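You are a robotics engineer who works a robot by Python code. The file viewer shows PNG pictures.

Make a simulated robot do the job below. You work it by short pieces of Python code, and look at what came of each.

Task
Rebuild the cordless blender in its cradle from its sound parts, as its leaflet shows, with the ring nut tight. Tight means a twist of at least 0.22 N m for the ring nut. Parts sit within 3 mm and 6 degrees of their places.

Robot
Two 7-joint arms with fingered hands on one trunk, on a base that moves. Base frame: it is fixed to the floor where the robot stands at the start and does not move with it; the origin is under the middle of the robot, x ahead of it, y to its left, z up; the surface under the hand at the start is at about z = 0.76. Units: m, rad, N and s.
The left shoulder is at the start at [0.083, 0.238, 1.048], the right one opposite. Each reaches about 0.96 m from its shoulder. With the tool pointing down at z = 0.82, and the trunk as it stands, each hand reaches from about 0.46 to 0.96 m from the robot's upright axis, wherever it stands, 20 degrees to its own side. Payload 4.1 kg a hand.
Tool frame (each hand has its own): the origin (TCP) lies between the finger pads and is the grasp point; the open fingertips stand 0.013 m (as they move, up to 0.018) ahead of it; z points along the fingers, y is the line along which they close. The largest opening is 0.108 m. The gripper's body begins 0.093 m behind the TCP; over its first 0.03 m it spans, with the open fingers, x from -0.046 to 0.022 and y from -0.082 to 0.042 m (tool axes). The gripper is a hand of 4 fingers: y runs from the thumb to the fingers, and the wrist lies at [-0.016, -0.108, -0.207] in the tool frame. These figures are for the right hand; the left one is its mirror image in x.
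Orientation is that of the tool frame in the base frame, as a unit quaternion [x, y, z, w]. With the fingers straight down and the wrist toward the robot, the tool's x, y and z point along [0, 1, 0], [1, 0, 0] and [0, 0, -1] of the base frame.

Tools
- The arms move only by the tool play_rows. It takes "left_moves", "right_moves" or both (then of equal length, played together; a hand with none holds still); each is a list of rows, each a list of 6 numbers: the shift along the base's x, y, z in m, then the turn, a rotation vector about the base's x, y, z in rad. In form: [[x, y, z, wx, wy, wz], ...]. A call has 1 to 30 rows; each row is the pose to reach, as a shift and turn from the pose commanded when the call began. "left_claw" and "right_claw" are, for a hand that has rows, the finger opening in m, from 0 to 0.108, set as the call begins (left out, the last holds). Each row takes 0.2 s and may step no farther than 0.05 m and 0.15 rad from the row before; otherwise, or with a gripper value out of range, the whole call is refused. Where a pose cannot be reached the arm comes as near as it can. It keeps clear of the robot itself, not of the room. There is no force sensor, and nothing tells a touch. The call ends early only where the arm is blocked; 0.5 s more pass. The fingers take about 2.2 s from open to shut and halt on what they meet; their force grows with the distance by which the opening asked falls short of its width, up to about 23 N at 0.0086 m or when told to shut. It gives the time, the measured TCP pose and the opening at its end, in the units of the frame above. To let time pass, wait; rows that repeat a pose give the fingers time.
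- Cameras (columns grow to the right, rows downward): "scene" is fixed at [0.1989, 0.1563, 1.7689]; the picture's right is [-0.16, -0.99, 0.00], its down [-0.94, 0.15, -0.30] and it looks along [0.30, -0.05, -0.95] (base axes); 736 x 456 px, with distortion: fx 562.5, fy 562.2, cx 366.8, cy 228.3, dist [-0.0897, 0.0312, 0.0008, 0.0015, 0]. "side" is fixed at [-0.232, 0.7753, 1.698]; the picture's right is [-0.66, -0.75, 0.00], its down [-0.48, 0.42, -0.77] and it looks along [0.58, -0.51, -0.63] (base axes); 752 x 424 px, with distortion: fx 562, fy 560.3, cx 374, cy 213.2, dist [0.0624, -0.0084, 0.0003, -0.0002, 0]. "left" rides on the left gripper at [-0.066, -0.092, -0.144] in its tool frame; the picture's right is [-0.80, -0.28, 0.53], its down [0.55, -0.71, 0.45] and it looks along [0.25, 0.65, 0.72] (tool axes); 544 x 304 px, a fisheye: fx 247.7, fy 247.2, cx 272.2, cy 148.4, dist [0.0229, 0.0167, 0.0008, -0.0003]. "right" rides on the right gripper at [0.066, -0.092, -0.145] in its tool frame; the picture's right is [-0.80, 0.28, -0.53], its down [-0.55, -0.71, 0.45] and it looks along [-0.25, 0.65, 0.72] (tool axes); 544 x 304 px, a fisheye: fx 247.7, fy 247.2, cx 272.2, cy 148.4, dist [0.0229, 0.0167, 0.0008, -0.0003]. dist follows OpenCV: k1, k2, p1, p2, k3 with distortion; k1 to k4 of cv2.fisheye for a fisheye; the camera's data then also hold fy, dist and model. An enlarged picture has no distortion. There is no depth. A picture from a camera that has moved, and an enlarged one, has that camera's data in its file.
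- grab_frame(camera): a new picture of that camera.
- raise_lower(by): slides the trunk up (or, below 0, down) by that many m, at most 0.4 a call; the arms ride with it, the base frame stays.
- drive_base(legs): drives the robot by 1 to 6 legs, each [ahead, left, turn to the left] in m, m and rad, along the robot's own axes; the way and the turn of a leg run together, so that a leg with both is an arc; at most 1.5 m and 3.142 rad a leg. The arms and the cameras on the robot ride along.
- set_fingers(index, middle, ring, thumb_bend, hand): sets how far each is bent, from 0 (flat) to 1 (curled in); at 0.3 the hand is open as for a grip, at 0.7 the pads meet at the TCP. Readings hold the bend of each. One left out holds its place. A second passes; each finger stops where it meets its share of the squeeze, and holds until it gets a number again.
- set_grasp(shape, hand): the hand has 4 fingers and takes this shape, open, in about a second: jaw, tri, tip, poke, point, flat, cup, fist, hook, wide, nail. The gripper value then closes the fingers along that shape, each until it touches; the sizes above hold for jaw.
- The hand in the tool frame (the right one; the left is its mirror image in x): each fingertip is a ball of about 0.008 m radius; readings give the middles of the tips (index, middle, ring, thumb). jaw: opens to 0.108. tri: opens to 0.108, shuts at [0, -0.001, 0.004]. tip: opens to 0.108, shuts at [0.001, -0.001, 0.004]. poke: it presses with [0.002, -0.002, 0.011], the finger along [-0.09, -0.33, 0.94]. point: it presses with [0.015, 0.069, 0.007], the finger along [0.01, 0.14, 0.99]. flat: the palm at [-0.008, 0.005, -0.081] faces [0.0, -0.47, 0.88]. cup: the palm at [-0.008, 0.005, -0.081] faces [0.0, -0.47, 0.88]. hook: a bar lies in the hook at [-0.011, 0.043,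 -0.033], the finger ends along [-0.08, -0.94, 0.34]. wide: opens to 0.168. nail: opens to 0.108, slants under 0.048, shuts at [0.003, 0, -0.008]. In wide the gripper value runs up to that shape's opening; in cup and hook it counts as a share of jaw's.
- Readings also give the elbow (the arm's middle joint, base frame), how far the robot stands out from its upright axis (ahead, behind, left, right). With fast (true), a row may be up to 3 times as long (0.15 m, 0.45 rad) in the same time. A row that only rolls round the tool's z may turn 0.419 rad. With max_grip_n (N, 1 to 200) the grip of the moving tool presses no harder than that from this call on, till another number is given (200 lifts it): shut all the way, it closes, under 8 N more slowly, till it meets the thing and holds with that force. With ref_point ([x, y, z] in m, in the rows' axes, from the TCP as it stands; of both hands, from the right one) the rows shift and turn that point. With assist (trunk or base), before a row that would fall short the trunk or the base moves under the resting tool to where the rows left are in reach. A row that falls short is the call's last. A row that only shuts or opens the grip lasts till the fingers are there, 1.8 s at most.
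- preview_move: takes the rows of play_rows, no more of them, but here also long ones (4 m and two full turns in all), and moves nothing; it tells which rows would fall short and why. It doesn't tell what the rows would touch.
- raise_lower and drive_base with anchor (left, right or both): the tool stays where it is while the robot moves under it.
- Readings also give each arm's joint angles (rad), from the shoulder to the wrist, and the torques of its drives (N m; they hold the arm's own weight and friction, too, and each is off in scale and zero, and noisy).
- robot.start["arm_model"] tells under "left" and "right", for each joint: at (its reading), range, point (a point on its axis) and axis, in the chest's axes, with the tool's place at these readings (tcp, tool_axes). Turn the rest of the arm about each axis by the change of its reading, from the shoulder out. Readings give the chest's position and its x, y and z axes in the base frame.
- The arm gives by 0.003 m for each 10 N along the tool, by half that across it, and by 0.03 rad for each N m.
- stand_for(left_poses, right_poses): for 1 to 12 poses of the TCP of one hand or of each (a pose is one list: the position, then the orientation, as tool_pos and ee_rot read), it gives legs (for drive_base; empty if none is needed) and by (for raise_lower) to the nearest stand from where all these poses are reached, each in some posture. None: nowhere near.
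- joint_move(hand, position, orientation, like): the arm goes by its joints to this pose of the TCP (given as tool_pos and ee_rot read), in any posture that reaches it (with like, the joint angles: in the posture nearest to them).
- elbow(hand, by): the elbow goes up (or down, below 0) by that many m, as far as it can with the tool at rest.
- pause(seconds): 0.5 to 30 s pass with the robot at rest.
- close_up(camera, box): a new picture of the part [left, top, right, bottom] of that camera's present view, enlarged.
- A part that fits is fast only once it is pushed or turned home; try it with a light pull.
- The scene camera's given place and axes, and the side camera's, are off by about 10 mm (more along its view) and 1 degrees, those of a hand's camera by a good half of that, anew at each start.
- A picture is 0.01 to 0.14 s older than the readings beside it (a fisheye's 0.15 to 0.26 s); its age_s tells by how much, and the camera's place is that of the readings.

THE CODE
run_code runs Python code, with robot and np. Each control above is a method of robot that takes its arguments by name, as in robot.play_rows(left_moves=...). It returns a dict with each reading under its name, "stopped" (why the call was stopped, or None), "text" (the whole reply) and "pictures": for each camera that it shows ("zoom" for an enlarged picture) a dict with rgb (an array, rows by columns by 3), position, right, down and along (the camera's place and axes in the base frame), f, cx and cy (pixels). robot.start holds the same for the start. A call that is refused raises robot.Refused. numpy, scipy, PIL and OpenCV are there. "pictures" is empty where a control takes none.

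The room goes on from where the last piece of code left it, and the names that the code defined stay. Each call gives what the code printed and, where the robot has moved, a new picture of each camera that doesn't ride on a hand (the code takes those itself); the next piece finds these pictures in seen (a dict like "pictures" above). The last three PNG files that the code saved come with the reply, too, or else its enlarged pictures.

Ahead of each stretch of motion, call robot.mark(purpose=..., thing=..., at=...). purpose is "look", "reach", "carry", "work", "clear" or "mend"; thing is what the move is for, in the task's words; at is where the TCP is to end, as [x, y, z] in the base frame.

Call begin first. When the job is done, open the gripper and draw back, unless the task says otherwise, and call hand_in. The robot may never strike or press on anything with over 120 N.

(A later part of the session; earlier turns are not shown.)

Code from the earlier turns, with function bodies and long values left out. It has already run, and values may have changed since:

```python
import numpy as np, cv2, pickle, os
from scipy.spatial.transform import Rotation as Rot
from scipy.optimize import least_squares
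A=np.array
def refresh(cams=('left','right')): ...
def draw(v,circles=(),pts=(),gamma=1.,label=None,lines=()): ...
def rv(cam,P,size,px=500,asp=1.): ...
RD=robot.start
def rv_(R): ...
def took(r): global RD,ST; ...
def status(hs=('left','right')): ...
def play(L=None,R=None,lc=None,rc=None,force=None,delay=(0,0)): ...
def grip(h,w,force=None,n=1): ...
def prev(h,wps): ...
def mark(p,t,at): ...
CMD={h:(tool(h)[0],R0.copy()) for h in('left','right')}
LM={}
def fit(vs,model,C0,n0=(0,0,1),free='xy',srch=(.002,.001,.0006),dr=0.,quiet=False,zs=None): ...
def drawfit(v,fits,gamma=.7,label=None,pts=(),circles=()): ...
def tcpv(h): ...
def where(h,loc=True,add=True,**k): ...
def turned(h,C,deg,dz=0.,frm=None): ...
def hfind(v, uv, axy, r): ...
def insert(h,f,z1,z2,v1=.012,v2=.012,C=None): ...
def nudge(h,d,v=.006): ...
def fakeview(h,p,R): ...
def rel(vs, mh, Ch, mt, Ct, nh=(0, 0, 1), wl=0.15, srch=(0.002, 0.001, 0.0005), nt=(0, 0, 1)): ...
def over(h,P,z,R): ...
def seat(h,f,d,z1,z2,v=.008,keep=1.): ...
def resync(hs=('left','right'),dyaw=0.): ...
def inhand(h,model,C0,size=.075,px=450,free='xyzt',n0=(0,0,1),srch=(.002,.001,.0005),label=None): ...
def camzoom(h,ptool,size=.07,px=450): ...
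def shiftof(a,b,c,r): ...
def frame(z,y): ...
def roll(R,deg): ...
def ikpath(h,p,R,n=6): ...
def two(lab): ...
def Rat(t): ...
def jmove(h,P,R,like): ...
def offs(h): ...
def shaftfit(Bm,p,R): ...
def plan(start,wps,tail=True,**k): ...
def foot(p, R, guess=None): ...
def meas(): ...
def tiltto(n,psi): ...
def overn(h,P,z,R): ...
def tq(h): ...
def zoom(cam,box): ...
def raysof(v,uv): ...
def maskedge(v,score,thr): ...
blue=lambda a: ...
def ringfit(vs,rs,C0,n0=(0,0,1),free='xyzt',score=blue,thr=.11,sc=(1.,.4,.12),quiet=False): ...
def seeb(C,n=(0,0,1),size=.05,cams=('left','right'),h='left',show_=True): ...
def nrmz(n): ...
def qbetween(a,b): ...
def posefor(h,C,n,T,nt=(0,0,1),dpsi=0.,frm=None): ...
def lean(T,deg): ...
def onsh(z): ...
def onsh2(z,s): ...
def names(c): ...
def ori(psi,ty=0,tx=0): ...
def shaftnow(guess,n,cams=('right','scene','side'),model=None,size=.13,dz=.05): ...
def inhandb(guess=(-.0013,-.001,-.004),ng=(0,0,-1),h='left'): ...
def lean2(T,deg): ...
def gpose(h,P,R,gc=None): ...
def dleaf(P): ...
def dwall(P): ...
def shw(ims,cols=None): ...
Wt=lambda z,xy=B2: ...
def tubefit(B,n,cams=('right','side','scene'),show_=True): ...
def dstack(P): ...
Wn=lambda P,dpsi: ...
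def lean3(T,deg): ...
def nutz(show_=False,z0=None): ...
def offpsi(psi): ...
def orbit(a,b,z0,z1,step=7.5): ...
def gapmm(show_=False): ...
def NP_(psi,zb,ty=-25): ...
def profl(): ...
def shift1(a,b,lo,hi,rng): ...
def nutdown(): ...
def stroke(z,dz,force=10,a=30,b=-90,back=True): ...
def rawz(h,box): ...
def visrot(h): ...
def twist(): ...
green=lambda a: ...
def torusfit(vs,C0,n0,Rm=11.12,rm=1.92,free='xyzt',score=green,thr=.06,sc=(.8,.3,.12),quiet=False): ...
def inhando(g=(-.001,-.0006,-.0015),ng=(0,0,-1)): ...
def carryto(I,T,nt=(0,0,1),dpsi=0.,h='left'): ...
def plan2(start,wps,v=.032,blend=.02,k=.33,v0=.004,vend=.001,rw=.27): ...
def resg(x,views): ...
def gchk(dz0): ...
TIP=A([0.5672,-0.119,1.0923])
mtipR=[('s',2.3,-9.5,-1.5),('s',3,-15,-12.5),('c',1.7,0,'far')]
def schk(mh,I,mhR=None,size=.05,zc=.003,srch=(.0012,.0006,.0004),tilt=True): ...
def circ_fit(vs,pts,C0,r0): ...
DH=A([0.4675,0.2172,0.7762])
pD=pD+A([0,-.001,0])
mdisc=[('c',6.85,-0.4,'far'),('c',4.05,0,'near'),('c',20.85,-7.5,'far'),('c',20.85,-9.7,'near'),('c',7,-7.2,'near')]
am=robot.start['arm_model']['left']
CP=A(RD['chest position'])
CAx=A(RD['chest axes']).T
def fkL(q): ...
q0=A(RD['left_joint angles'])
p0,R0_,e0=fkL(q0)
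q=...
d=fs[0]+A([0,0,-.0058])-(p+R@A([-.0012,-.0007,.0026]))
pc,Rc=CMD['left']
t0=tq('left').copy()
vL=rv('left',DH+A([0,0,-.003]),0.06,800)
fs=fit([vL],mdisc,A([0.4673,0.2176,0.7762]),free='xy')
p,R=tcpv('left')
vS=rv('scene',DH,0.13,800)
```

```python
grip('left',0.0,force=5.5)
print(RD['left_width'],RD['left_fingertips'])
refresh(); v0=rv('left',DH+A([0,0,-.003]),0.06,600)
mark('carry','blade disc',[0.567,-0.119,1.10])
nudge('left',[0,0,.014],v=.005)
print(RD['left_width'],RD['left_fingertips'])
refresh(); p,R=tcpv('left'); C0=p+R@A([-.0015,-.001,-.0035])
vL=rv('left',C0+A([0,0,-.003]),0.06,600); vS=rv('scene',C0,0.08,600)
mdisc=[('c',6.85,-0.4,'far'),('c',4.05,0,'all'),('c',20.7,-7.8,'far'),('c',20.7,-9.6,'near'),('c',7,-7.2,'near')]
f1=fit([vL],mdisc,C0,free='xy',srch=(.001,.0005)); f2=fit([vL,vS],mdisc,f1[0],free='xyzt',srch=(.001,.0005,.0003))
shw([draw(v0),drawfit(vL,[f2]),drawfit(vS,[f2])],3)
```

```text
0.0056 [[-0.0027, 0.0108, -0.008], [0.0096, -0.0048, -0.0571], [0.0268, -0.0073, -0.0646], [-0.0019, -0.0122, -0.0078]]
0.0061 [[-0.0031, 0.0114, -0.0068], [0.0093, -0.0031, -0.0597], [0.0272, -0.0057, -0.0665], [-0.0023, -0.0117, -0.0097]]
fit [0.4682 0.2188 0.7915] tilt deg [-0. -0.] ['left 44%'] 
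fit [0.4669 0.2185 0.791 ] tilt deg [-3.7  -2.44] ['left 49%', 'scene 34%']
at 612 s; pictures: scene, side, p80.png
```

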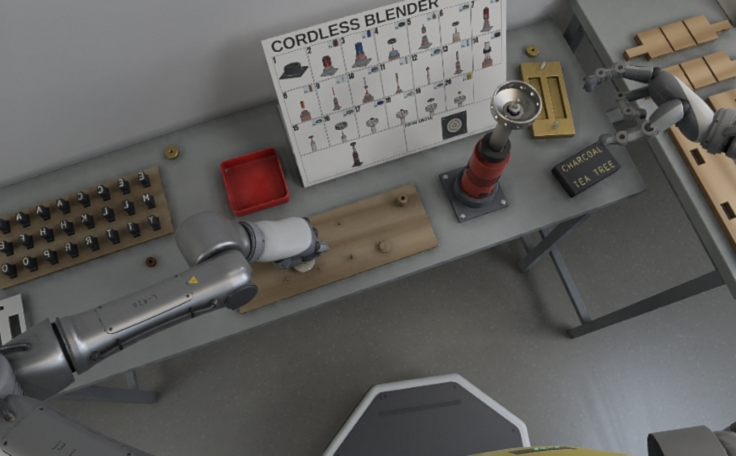

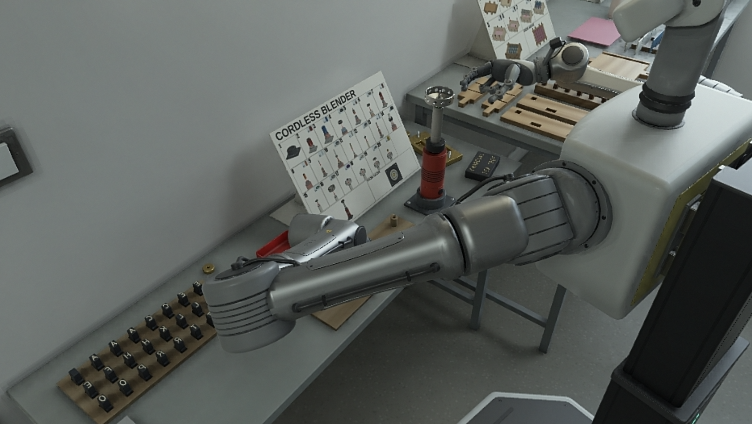

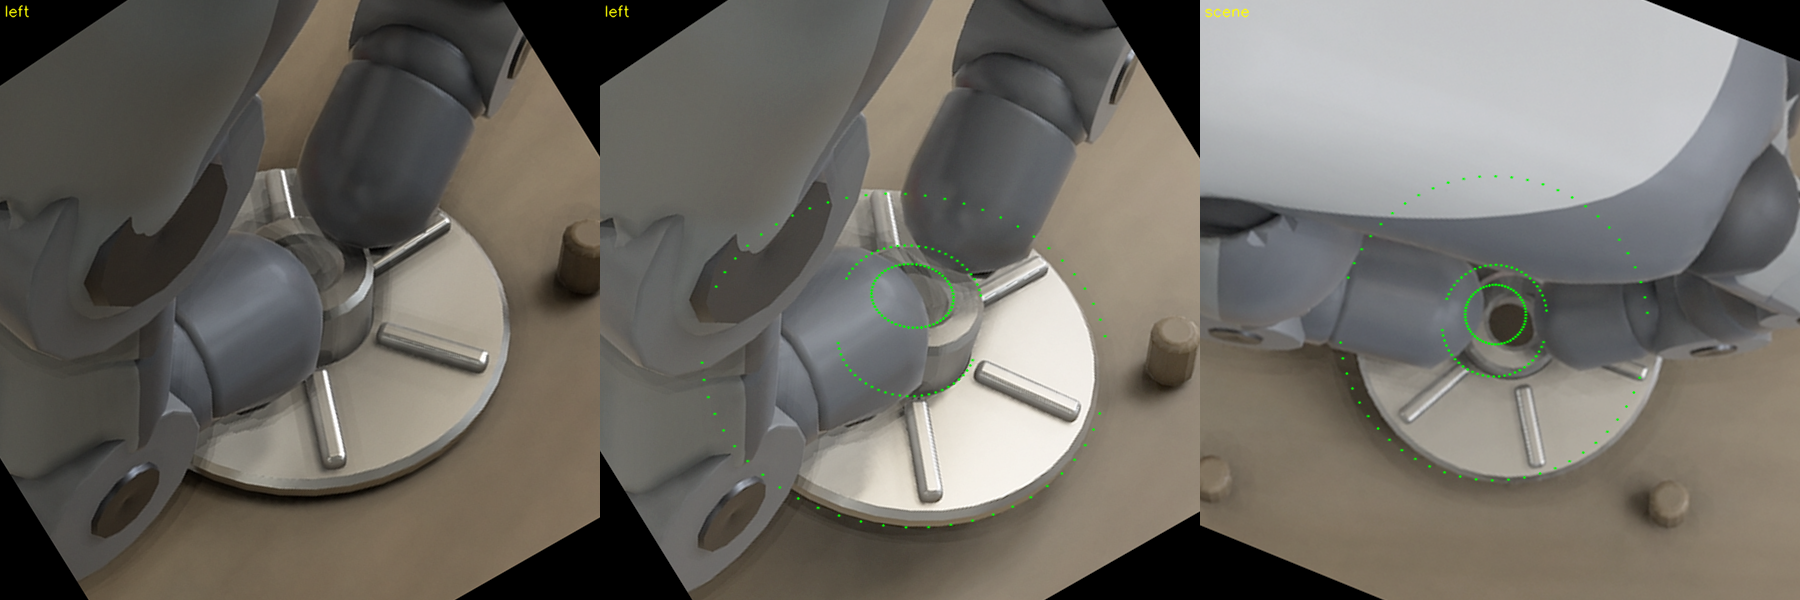

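```python
LM['disc']['on']=False
where('left'); p,R=tcpv('left'); C0=p+R@A([-.0015,-.001,-.0035])
vL=rv('left',C0+A([0,0,-.004]),0.055,900); vS=rv('scene',C0+A([0,0,-.004]),0.055,900)
shw([draw(vL,gamma=.7),draw(vS,gamma=.7)],2)
```

```text
locate ('left', 237) n 19 in 19 med 0.26 corr mm [-2.1 -1.  -1.7] deg [ 0.06 -0.1   0.07] sd mm [0.63 0.32 0.47]
left vis [0.4689 0.2169 0.7864] vis-cmd [-2.   0.4 -1.8] [-0.3  -0.1  -0.39] read-cmd [-0.6  0.3 -0.6] [-0.36 -0.19 -0.41] w 0.0061
at 612 s; pictures: p81.png
```

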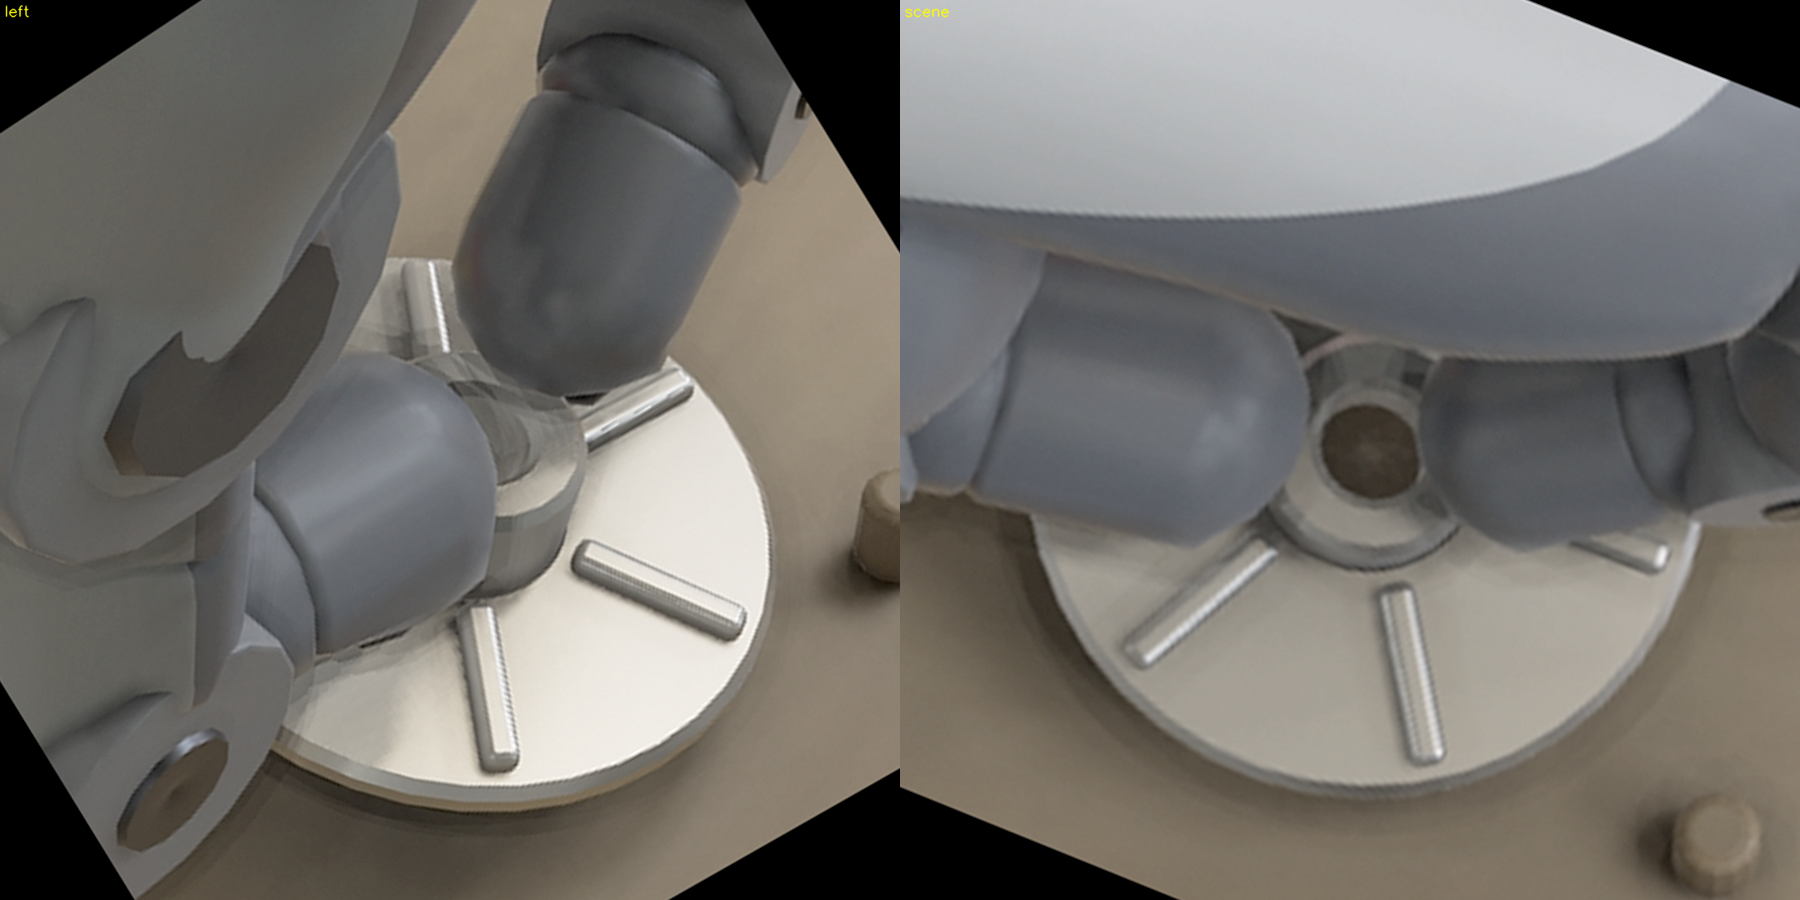

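```python
def ptfit(data,C0,n0=(0,0,1),fix=None):
    def geo(x): return A(C0)+x[:3]*1e-3, nrmz(A(n0,float)+A([x[3],x[4],0])*.0175)
    def rs_(x):
        C,n=geo(x); o=[]
        for v,r_,h_,pts in data:
            pp,d=raysof(v,A(pts,float)); Ck=C+n*h_*1e-3
            X=pp+d*(((Ck-pp)@n)/(d@n))[:,None]; o+=list(np.linalg.norm(X-Ck,axis=1)*1e3-r_)
        return np.r_[o,x*(A(fix) if fix is not None else 1e-3)]
    s=least_squares(rs_,np.zeros(5)); C,n=geo(s.x); print('ptfit',np.round(C,4),np.round(np.degrees(n[:2]),1),'rms %.2f'%np.std(s.fun)); return C,n
data=[(vL,20.2,-7.2,[(280,722),(350,758),(430,779),(510,785),(590,772),(670,738),(730,675),(765,590),(765,520),(740,445),(385,260)]),
(vS,20.2,-7.2,[(143,540),(172,610),(232,683),(320,748),(420,780),(490,784),(580,770),(680,718),(750,638),(790,545)]),
(vL,6.3,0,[(500,515),(545,500),(578,455)]),(vS,6.3,0,[(470,547),(400,520),(540,520)]),(vS,4.05,0,[(410,450),(470,510),(470,386)])]
Cd,nd=ptfit(data,C0)
f2=fit([vL,vS],mdisc,Cd,nd,free='xyzt',srch=(.0005,.0003))
print(R.T@(Cd-p),R.T@nd, R.T@(f2[0]-p),R.T@f2[1])
shw([drawfit(vL,[f2]),drawfit(vS,[f2])],2)
```

```text
ptfit [0.4673 0.2161 0.7859] [-7.8 -3.5] rms 0.37
fit [0.4673 0.2161 0.7855] tilt deg [-10.56  -5.91] ['left 47%', 'scene 55%'] 
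[-0.0017  0.0003  0.0005] [-0.1473  0.073  -0.9864] [-0.0017  0.0003  0.0009] [-0.2041  0.1013 -0.9737]
at 612 s; pictures: p82.png
```

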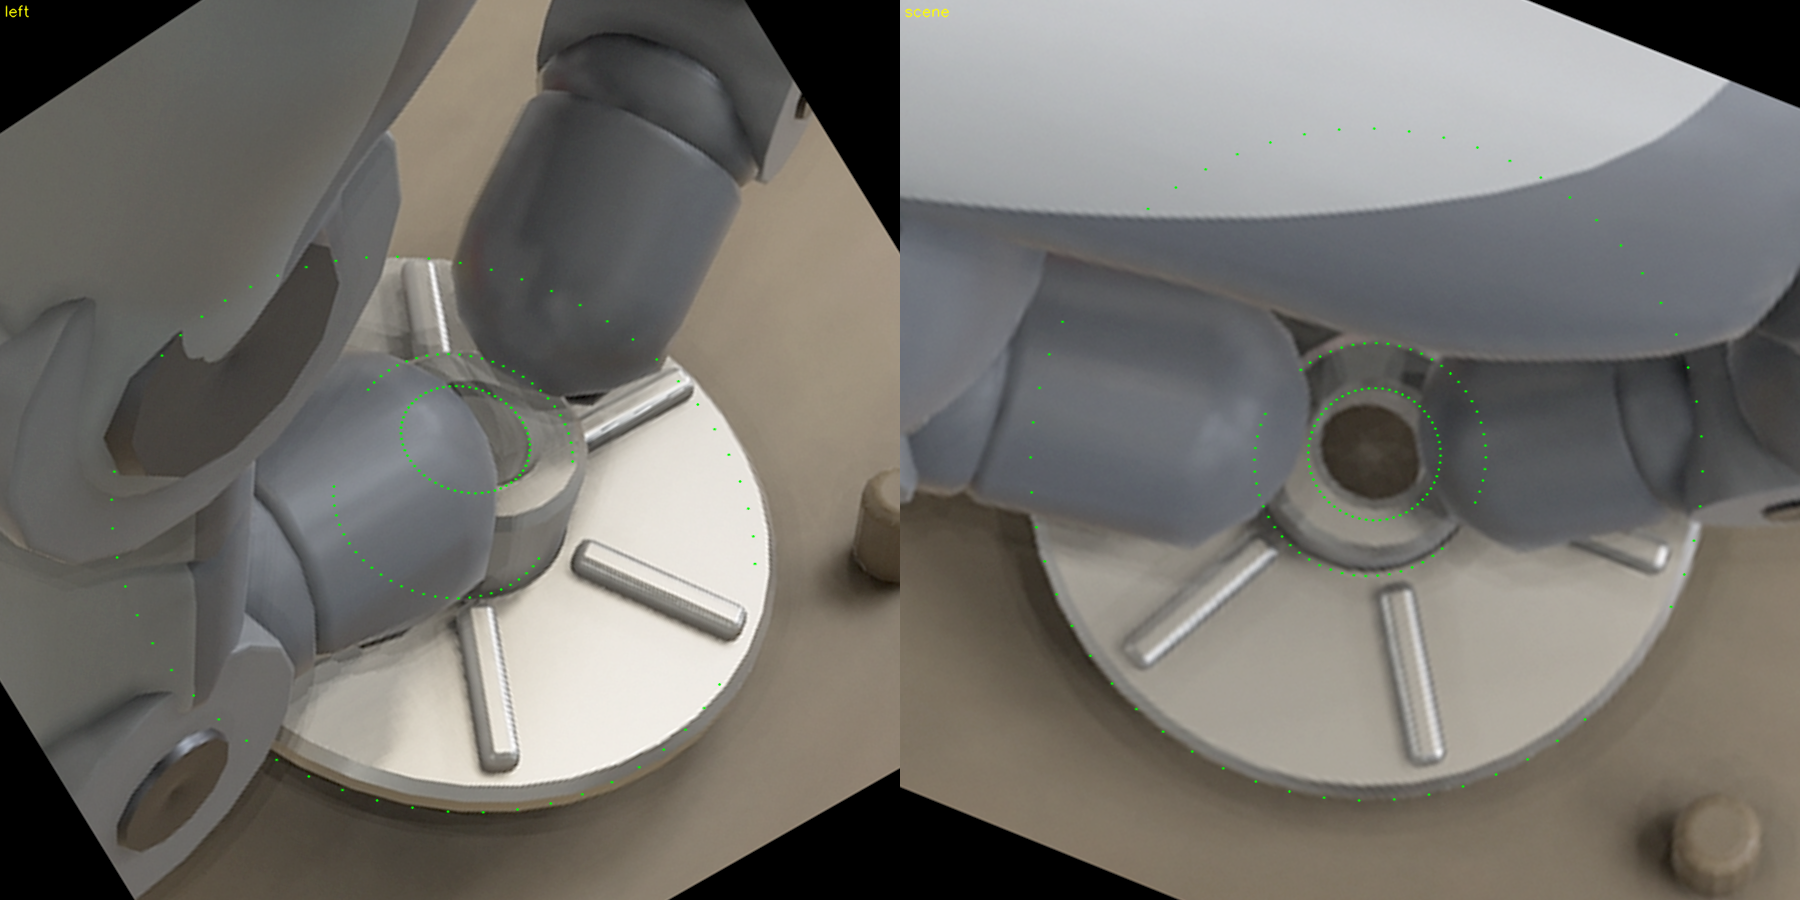

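```python
dataL=[d_ for d_ in data if d_[0] is vL]+[(vL,20.9,-8.0,[(773,545),(765,490),(748,450),(715,405),(680,368)]),(vL,7,-7.2,[(500,596),(540,578),(562,550)]),(vL,4.05,0,[(500,486),(535,462),(541,435),(520,398)])]
Cd,nd=ptfit(dataL,C0+A([0,0,-.0005]),fix=[1e-3,1e-3,3,1e-3,1e-3])
Cs,ns=ptfit([d_ for d_ in data if d_[0] is vS],C0+A([0,0,-.0005]),fix=[1e-3,1e-3,3,1e-3,1e-3])
f2=fit([vL],mdisc,Cd,nd,free='xyt',srch=(.0005,.0003)); f3=fit([vS],mdisc,Cs,ns,free='xyt',srch=(.0005,.0003))
print(R.T@(Cd-p),R.T@nd, R.T@(f2[0]-p),R.T@f2[1])
shw([drawfit(vL,[f2]),drawfit(vS,[f3])],2)
```

```text
ptfit [0.4649 0.2175 0.7893] [-8.1 -7.1] rms 0.12
ptfit [0.4668 0.216  0.7894] [-7.9 -3.8] rms 0.19
fit [0.4649 0.2174 0.7893] tilt deg [-7.21 -8.  ] ['left 51%'] 
fit [0.467  0.2159 0.7894] tilt deg [-6.9  -5.37] ['scene 67%'] 
[-0.0037 -0.0015 -0.003 ] [-0.168   0.1327 -0.9768] [-0.0038 -0.0014 -0.003 ] [-0.1567  0.1514 -0.976 ]
at 612 s; pictures: p83.png
```

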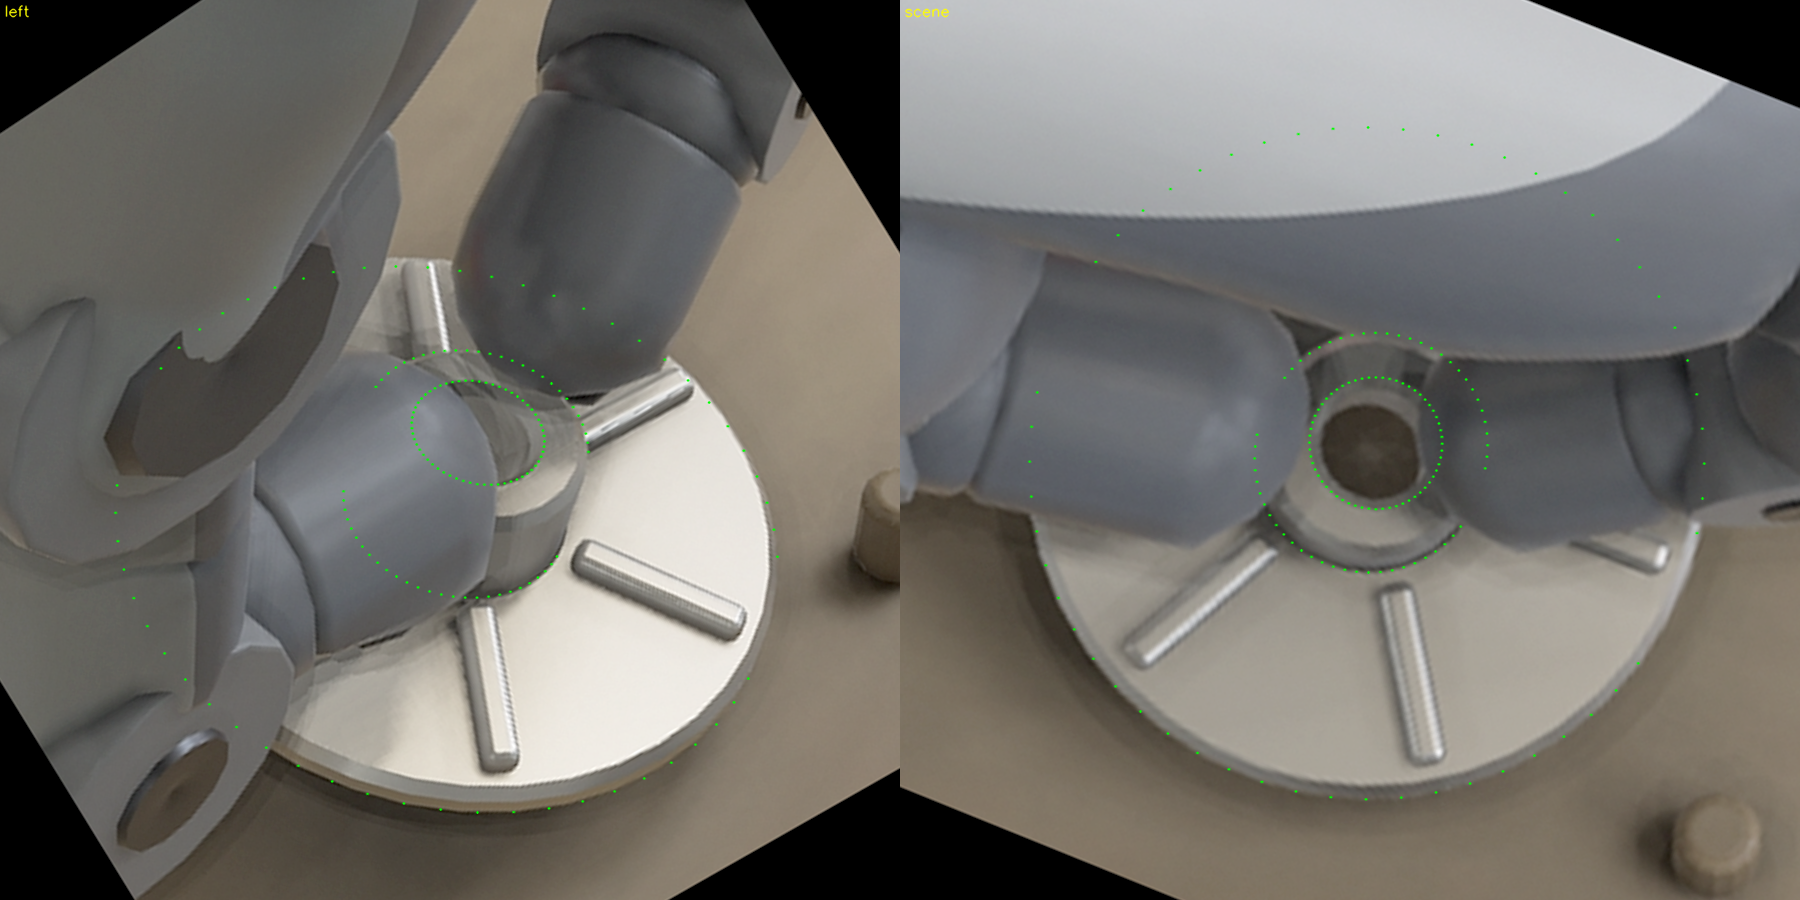

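```python
ID=(A([-.003,-.0005,-.0014]),nrmz([-.16,.12,-.98]))
pT,RT=carryto(ID,A([0.5667,-0.1183,1.0923+.0102+.006]),dpsi=30)
pc,Rc=CMD['left']
_,Rl=carryto(ID,pc,dpsi=4); _,Rm_=carryto(ID,pc,dpsi=20)
wps=[(pc+A([0,0,0.06]),Rl),(A([0.51,0.11,1.06]),Rm_),(pT+A([-0.01,0.07,0.016]),RT),(pT+A([0,0,0.014]),RT),(pT,RT)]
print(prev('left',wps)['text'][:30], RT)
rows=plan2(CMD['left'],wps,v=.03,blend=.025); print(len(rows))
mark('carry','blade disc',pT)
play(L=rows)
refresh(); status()
p,R=tcpv('left'); Cn=p+R@ID[0]; print('pred',Cn,RD['left_width'],RD['left_fingertips'])
vs=[rv(c,TIP+A([0,0,0.002]),0.075,900) for c in ['left','right']]
shw([draw(v,gamma=.8) for v in vs],2)
```

```text
every row is in reach
left fingertips at the last pose, as now bent (base frame): [[0.575, -0.125, 1.115], [0.575, -0.096, 1.163], [0.586, -0.08, 1.167], [0.56, -0.108, 1.114]]
every row is in reach
left fin [[ 0.7024  0.7113 -0.0276]
 [ 0.6936 -0.6926 -0.198 ]
 [-0.16    0.12   -0.9798]]
27
left pos [ 0.5698 -0.1166  1.1076] err mm [-0.5  0.1 -0. ] rot err deg [-0.16 -0.15 -0.77] w 0.0053 q [ 1.5   0.68 -1.18  2.05  1.09 -1.05  1.06]
right pos [ 0.5608 -0.2531  1.0498] err mm [-1.2  1.9 -0.2] rot err deg [-0.02  0.67  0.21] w 0.0753 q [ 0.17  1.12 -0.18  1.84 -1.14  0.61 -2.69]
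pred [ 0.5664 -0.1184  1.1075] 0.0053 [[-0.0031, 0.0114, -0.0068], [0.0092, -0.0035, -0.0579], [0.0273, -0.0072, -0.066], [-0.0023, -0.0117, -0.0097]]
at 617 s; pictures: scene, side, p84.png
```

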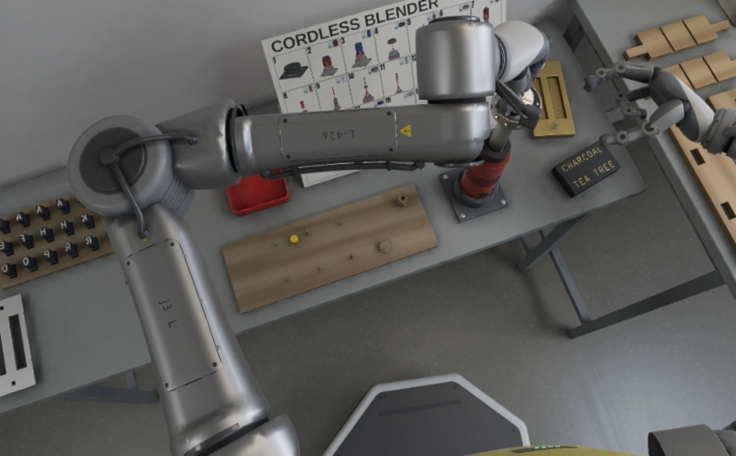

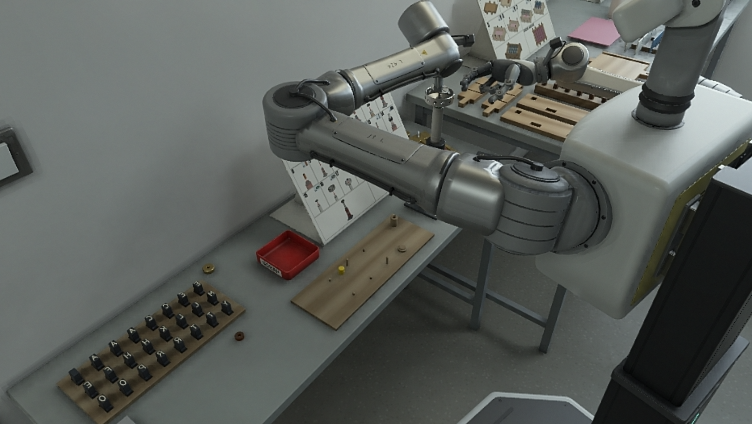

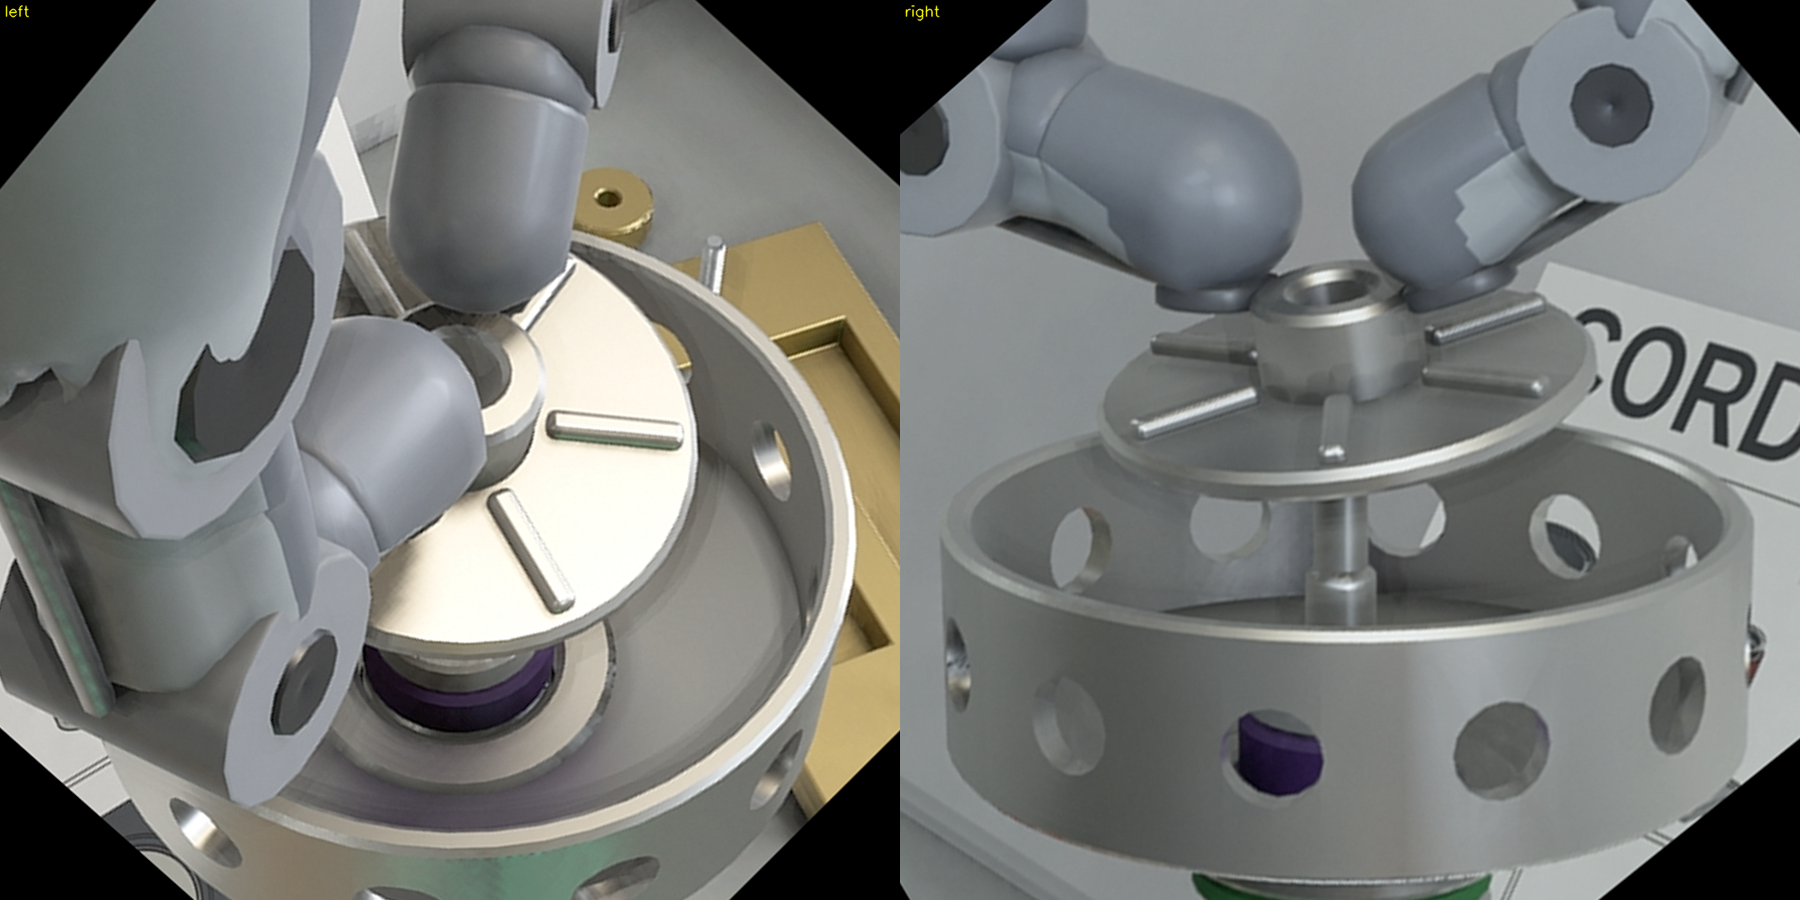

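```python
vs=[rv(c,TIP+A([0,0,0.004]),0.06,900) for c in ['left','right','side','scene']]
shw([draw(v,gamma=.8) for v in vs[:2]],2); shw([draw(v,gamma=.8) for v in vs[2:]],2)
```

```text
at 617 s; pictures: p85.png, p86.png
```

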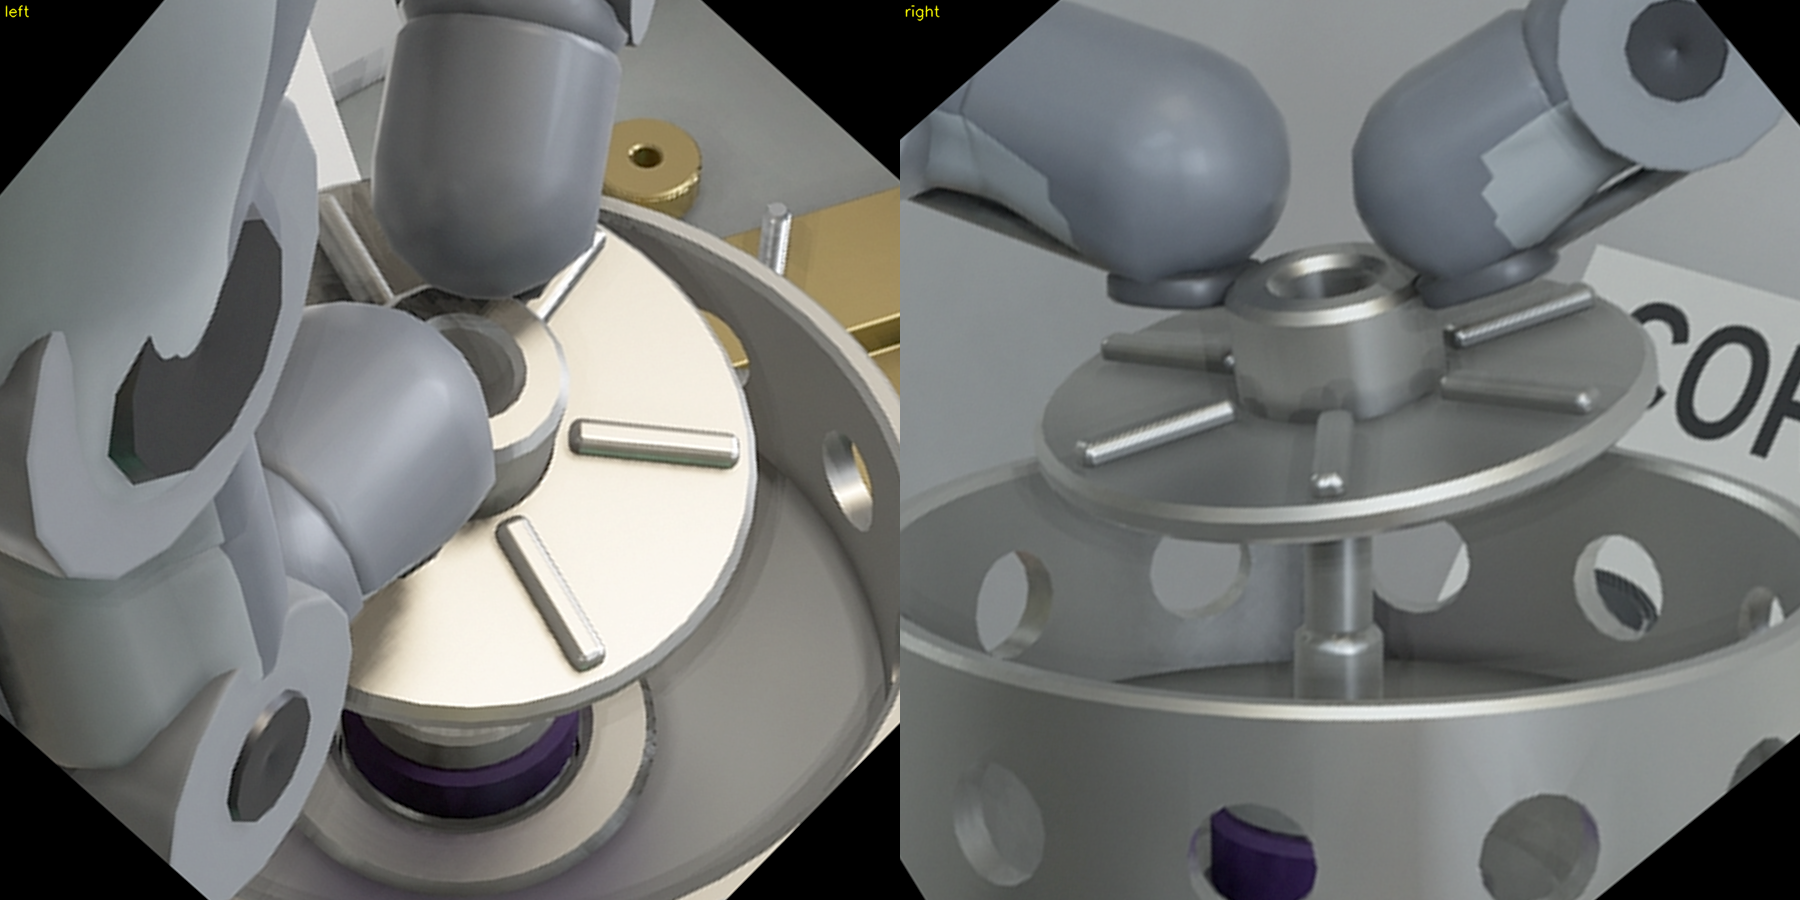

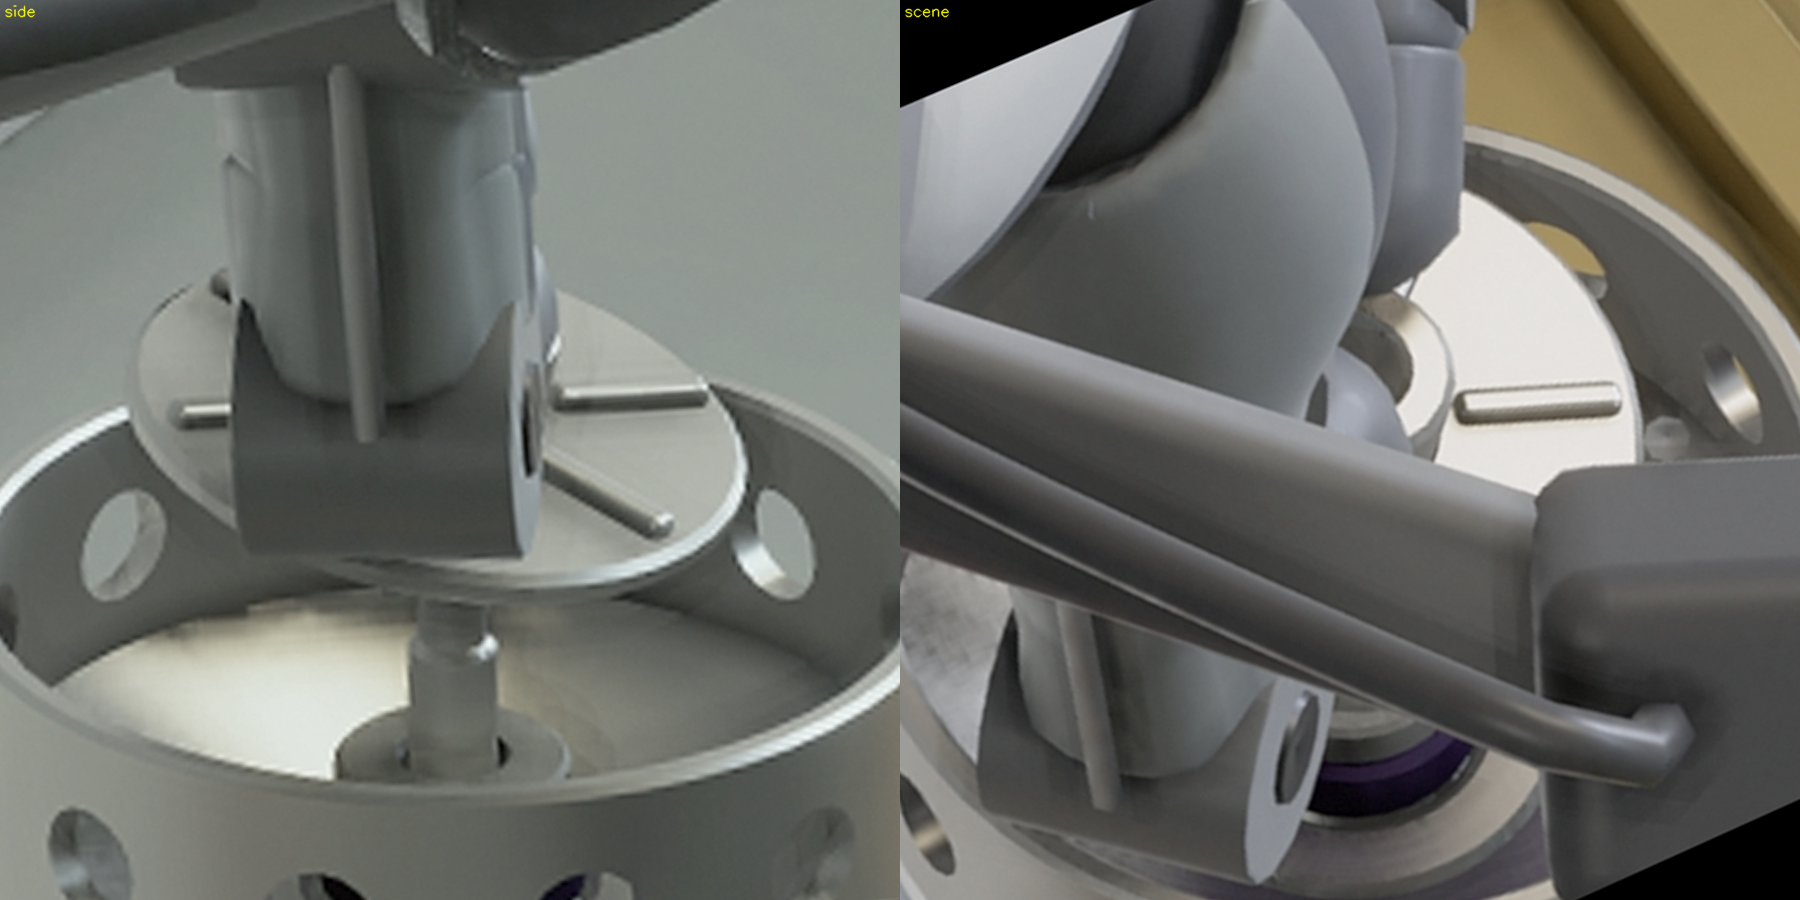

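```python
vLf,vRt,vSd,vSc=vs
def shiftfit(v,uv,P):
    q,d=raysof(v,A([uv],float)); d=d[0]/np.linalg.norm(d[0]); X=q+d*((P-q)@d); return X-P
STEP=TIP+A([0,0,-.0116])
oR=shiftfit(vRt,(439,637),STEP); oS=shiftfit(vSd,(453,648),STEP)
tl=fit([vLf],[('c',8.85,-5.6,'near'),('c',8.85,-.6,'near'),('c',7.9,.3,'near')],A([0.5668,-0.1189,1.0697]),free='xy',srch=(.001,.0005))
oL=tl[0]-A([TIP[0],TIP[1],1.0697]); print(oR*1e3,oS*1e3,oL*1e3)
dat=[(vRt,oR,20.2,-7.2,[(142,425),(165,465),(230,492),(320,506),(420,505),(520,490),(620,456),(700,412),(744,362),(728,322),(200,352),(270,318)]),
(vRt,oR,6.3,0,[(330,293),(370,312),(430,310),(490,295),(517,268),(450,242),(380,253)]),
(vRt,oR,4.05,0,[(369,284),(487,268),(430,298),(425,253)]),
(vRt,oR,7,-7.2,[(338,400),(380,420),(480,415),(530,395)]),
(vLf,oL,20.2,-7.2,[(352,688),(420,703),(480,706),(560,695),(640,655),(705,590),(740,520),(748,445),(730,370),(690,300),(620,232)]),
(vLf,oL,6.3,0,[(500,448),(540,425),(560,385),(545,330),(510,300)]),
(vSd,oS,20.2,-7.2,[(140,365),(150,425),(195,480),(440,570),(560,580),(660,560),(720,515),(738,460),(715,400),(650,340),(580,298),(165,305)])]
def geoD(x): return A([.5665,-.119,1.106])+x[:3]*1e-3, nrmz([x[3]*.0175,x[4]*.0175,1])
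def rsD(x,dat):
    C,n=geoD(x); o=[]
    for v,ov,r_,h_,pts in dat:
        pp,d=raysof(v,A(pts,float)); Ck=C+ov+n*h_*1e-3
        X=pp+d*(((Ck-pp)@n)/(d@n))[:,None]; w=np.sqrt(np.abs(d@n)/np.linalg.norm(d,axis=1)); o+=list((np.linalg.norm(X-Ck,axis=1)*1e3-r_)*w)
    return A(o)
for name,dd in (('all',dat),('R+L',dat[:6]),('R+S',dat[:4]+dat[6:])):
    s=least_squares(rsD,A([0,0,0,-12,-8.]),args=(dd,),loss='soft_l1',f_scale=.2); C,n=geoD(s.x)
    print(name,'top-TIP',np.round((C-TIP)*1e3,2),'tilt',np.round(np.degrees(np.arcsin(n[:2])),1),'bottom-TIP',np.round((C-n*.0102-TIP)*1e3,2),'rms',np.round(np.std(s.fun),2))
    if name=='all': Cd,nd=C,n
print('in tool',R.T@(Cd+oL-p),R.T@nd)
md=[('c',20.2,-7.2,'all'),('c',6.3,0,'all'),('c',7,-7.2,'near'),('c',3.4,-10.2,'all')]
shw([drawfit(v,[(Cd+o,nd,md),(TIP+o,A([0,0,1.]),mtipR)]) for v,o in ((vLf,oL),(vRt,oR),(vSd,oS))],3)
```

```text
fit [ 0.5663 -0.1193  1.0697] tilt deg [ 0. -0.] ['left 85%'] 
[-0.3664  0.9403  2.283 ] [ 0.0158 -0.3711  0.5578] [-0.8601 -0.3435 -0.    ]
all top-TIP [-0.55  0.02 13.34] tilt [-11.2  -4.1] bottom-TIP [1.43 0.75 3.36] rms 0.3
R+L top-TIP [-0.56 -0.16 13.46] tilt [-11.3  -4.3] bottom-TIP [1.43 0.61 3.48] rms 0.23
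R+S top-TIP [-0.76  0.33 13.21] tilt [-10.8  -4. ] bottom-TIP [1.14 1.05 3.22] rms 0.24
in tool [-0.0038 -0.0005  0.0006] [-0.343   0.0337 -0.9387]
at 617 s; pictures: p87.png
```

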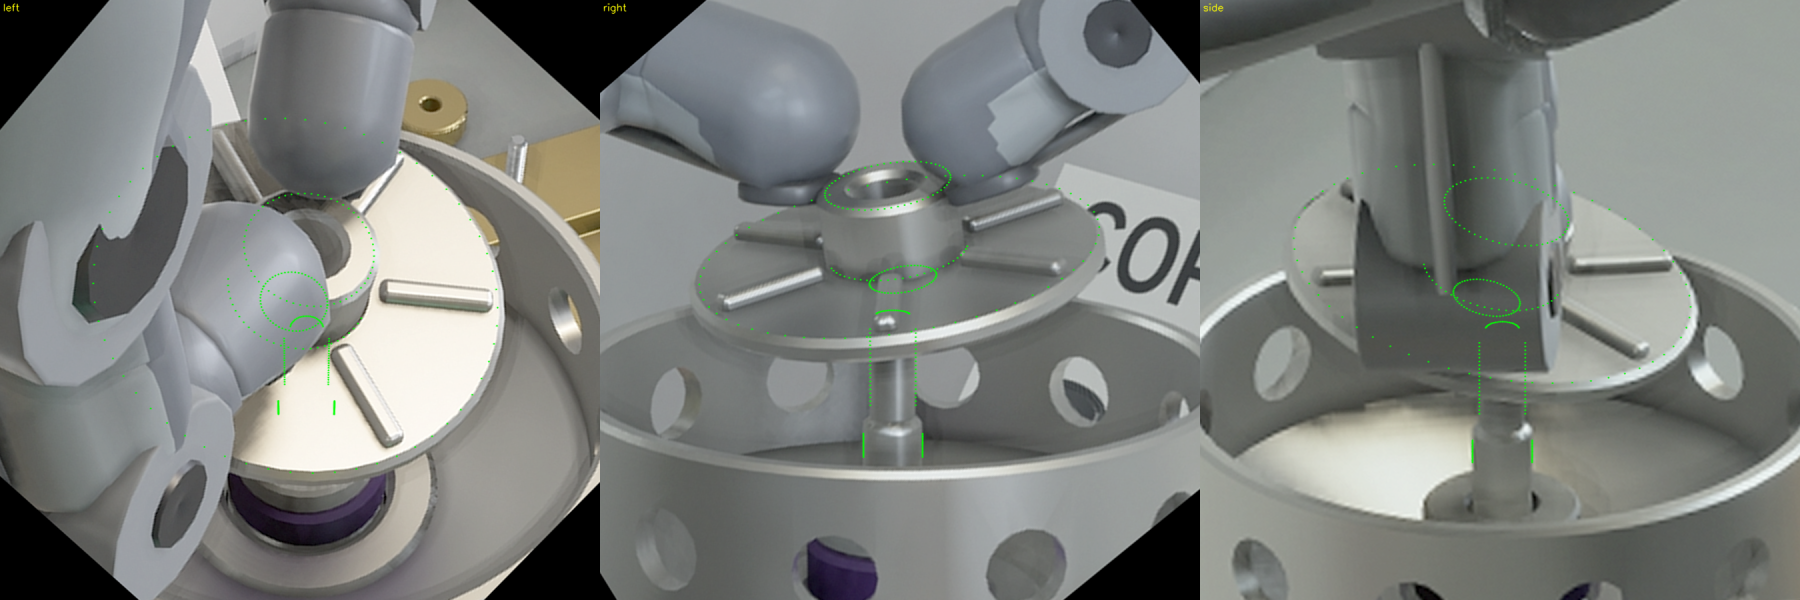

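```python
pc,Rc=CMD['left']; t0=tq('left').copy()
mark('carry','blade disc',pc+A([-.001,-.0006,-.009]))
rows=[(pc+A(x)*1e-3,Rc) for x in [(-1.3,-.7,-.8),(-1.35,-.75,-2.2),(-1.25,-.7,-4.2),(-1.15,-.65,-6.4),(-1.0,-.6,-8.4),(-.95,-.55,-9.0)]]
play(L=rows)
print('dtq',np.round(tq('left')-t0,2),RD['left_width'])
refresh()
vs=[rv(c,TIP+A([0,0,-0.002]),0.075,600) for c in ['left','right','side']]
shw([draw(v,gamma=.8) for v in vs],3)
```

```text
dtq [-0.12  0.13  0.38  0.25 -0.08  0.08  0.11] 0.0053
at 619 s; pictures: scene, side, p88.png
```

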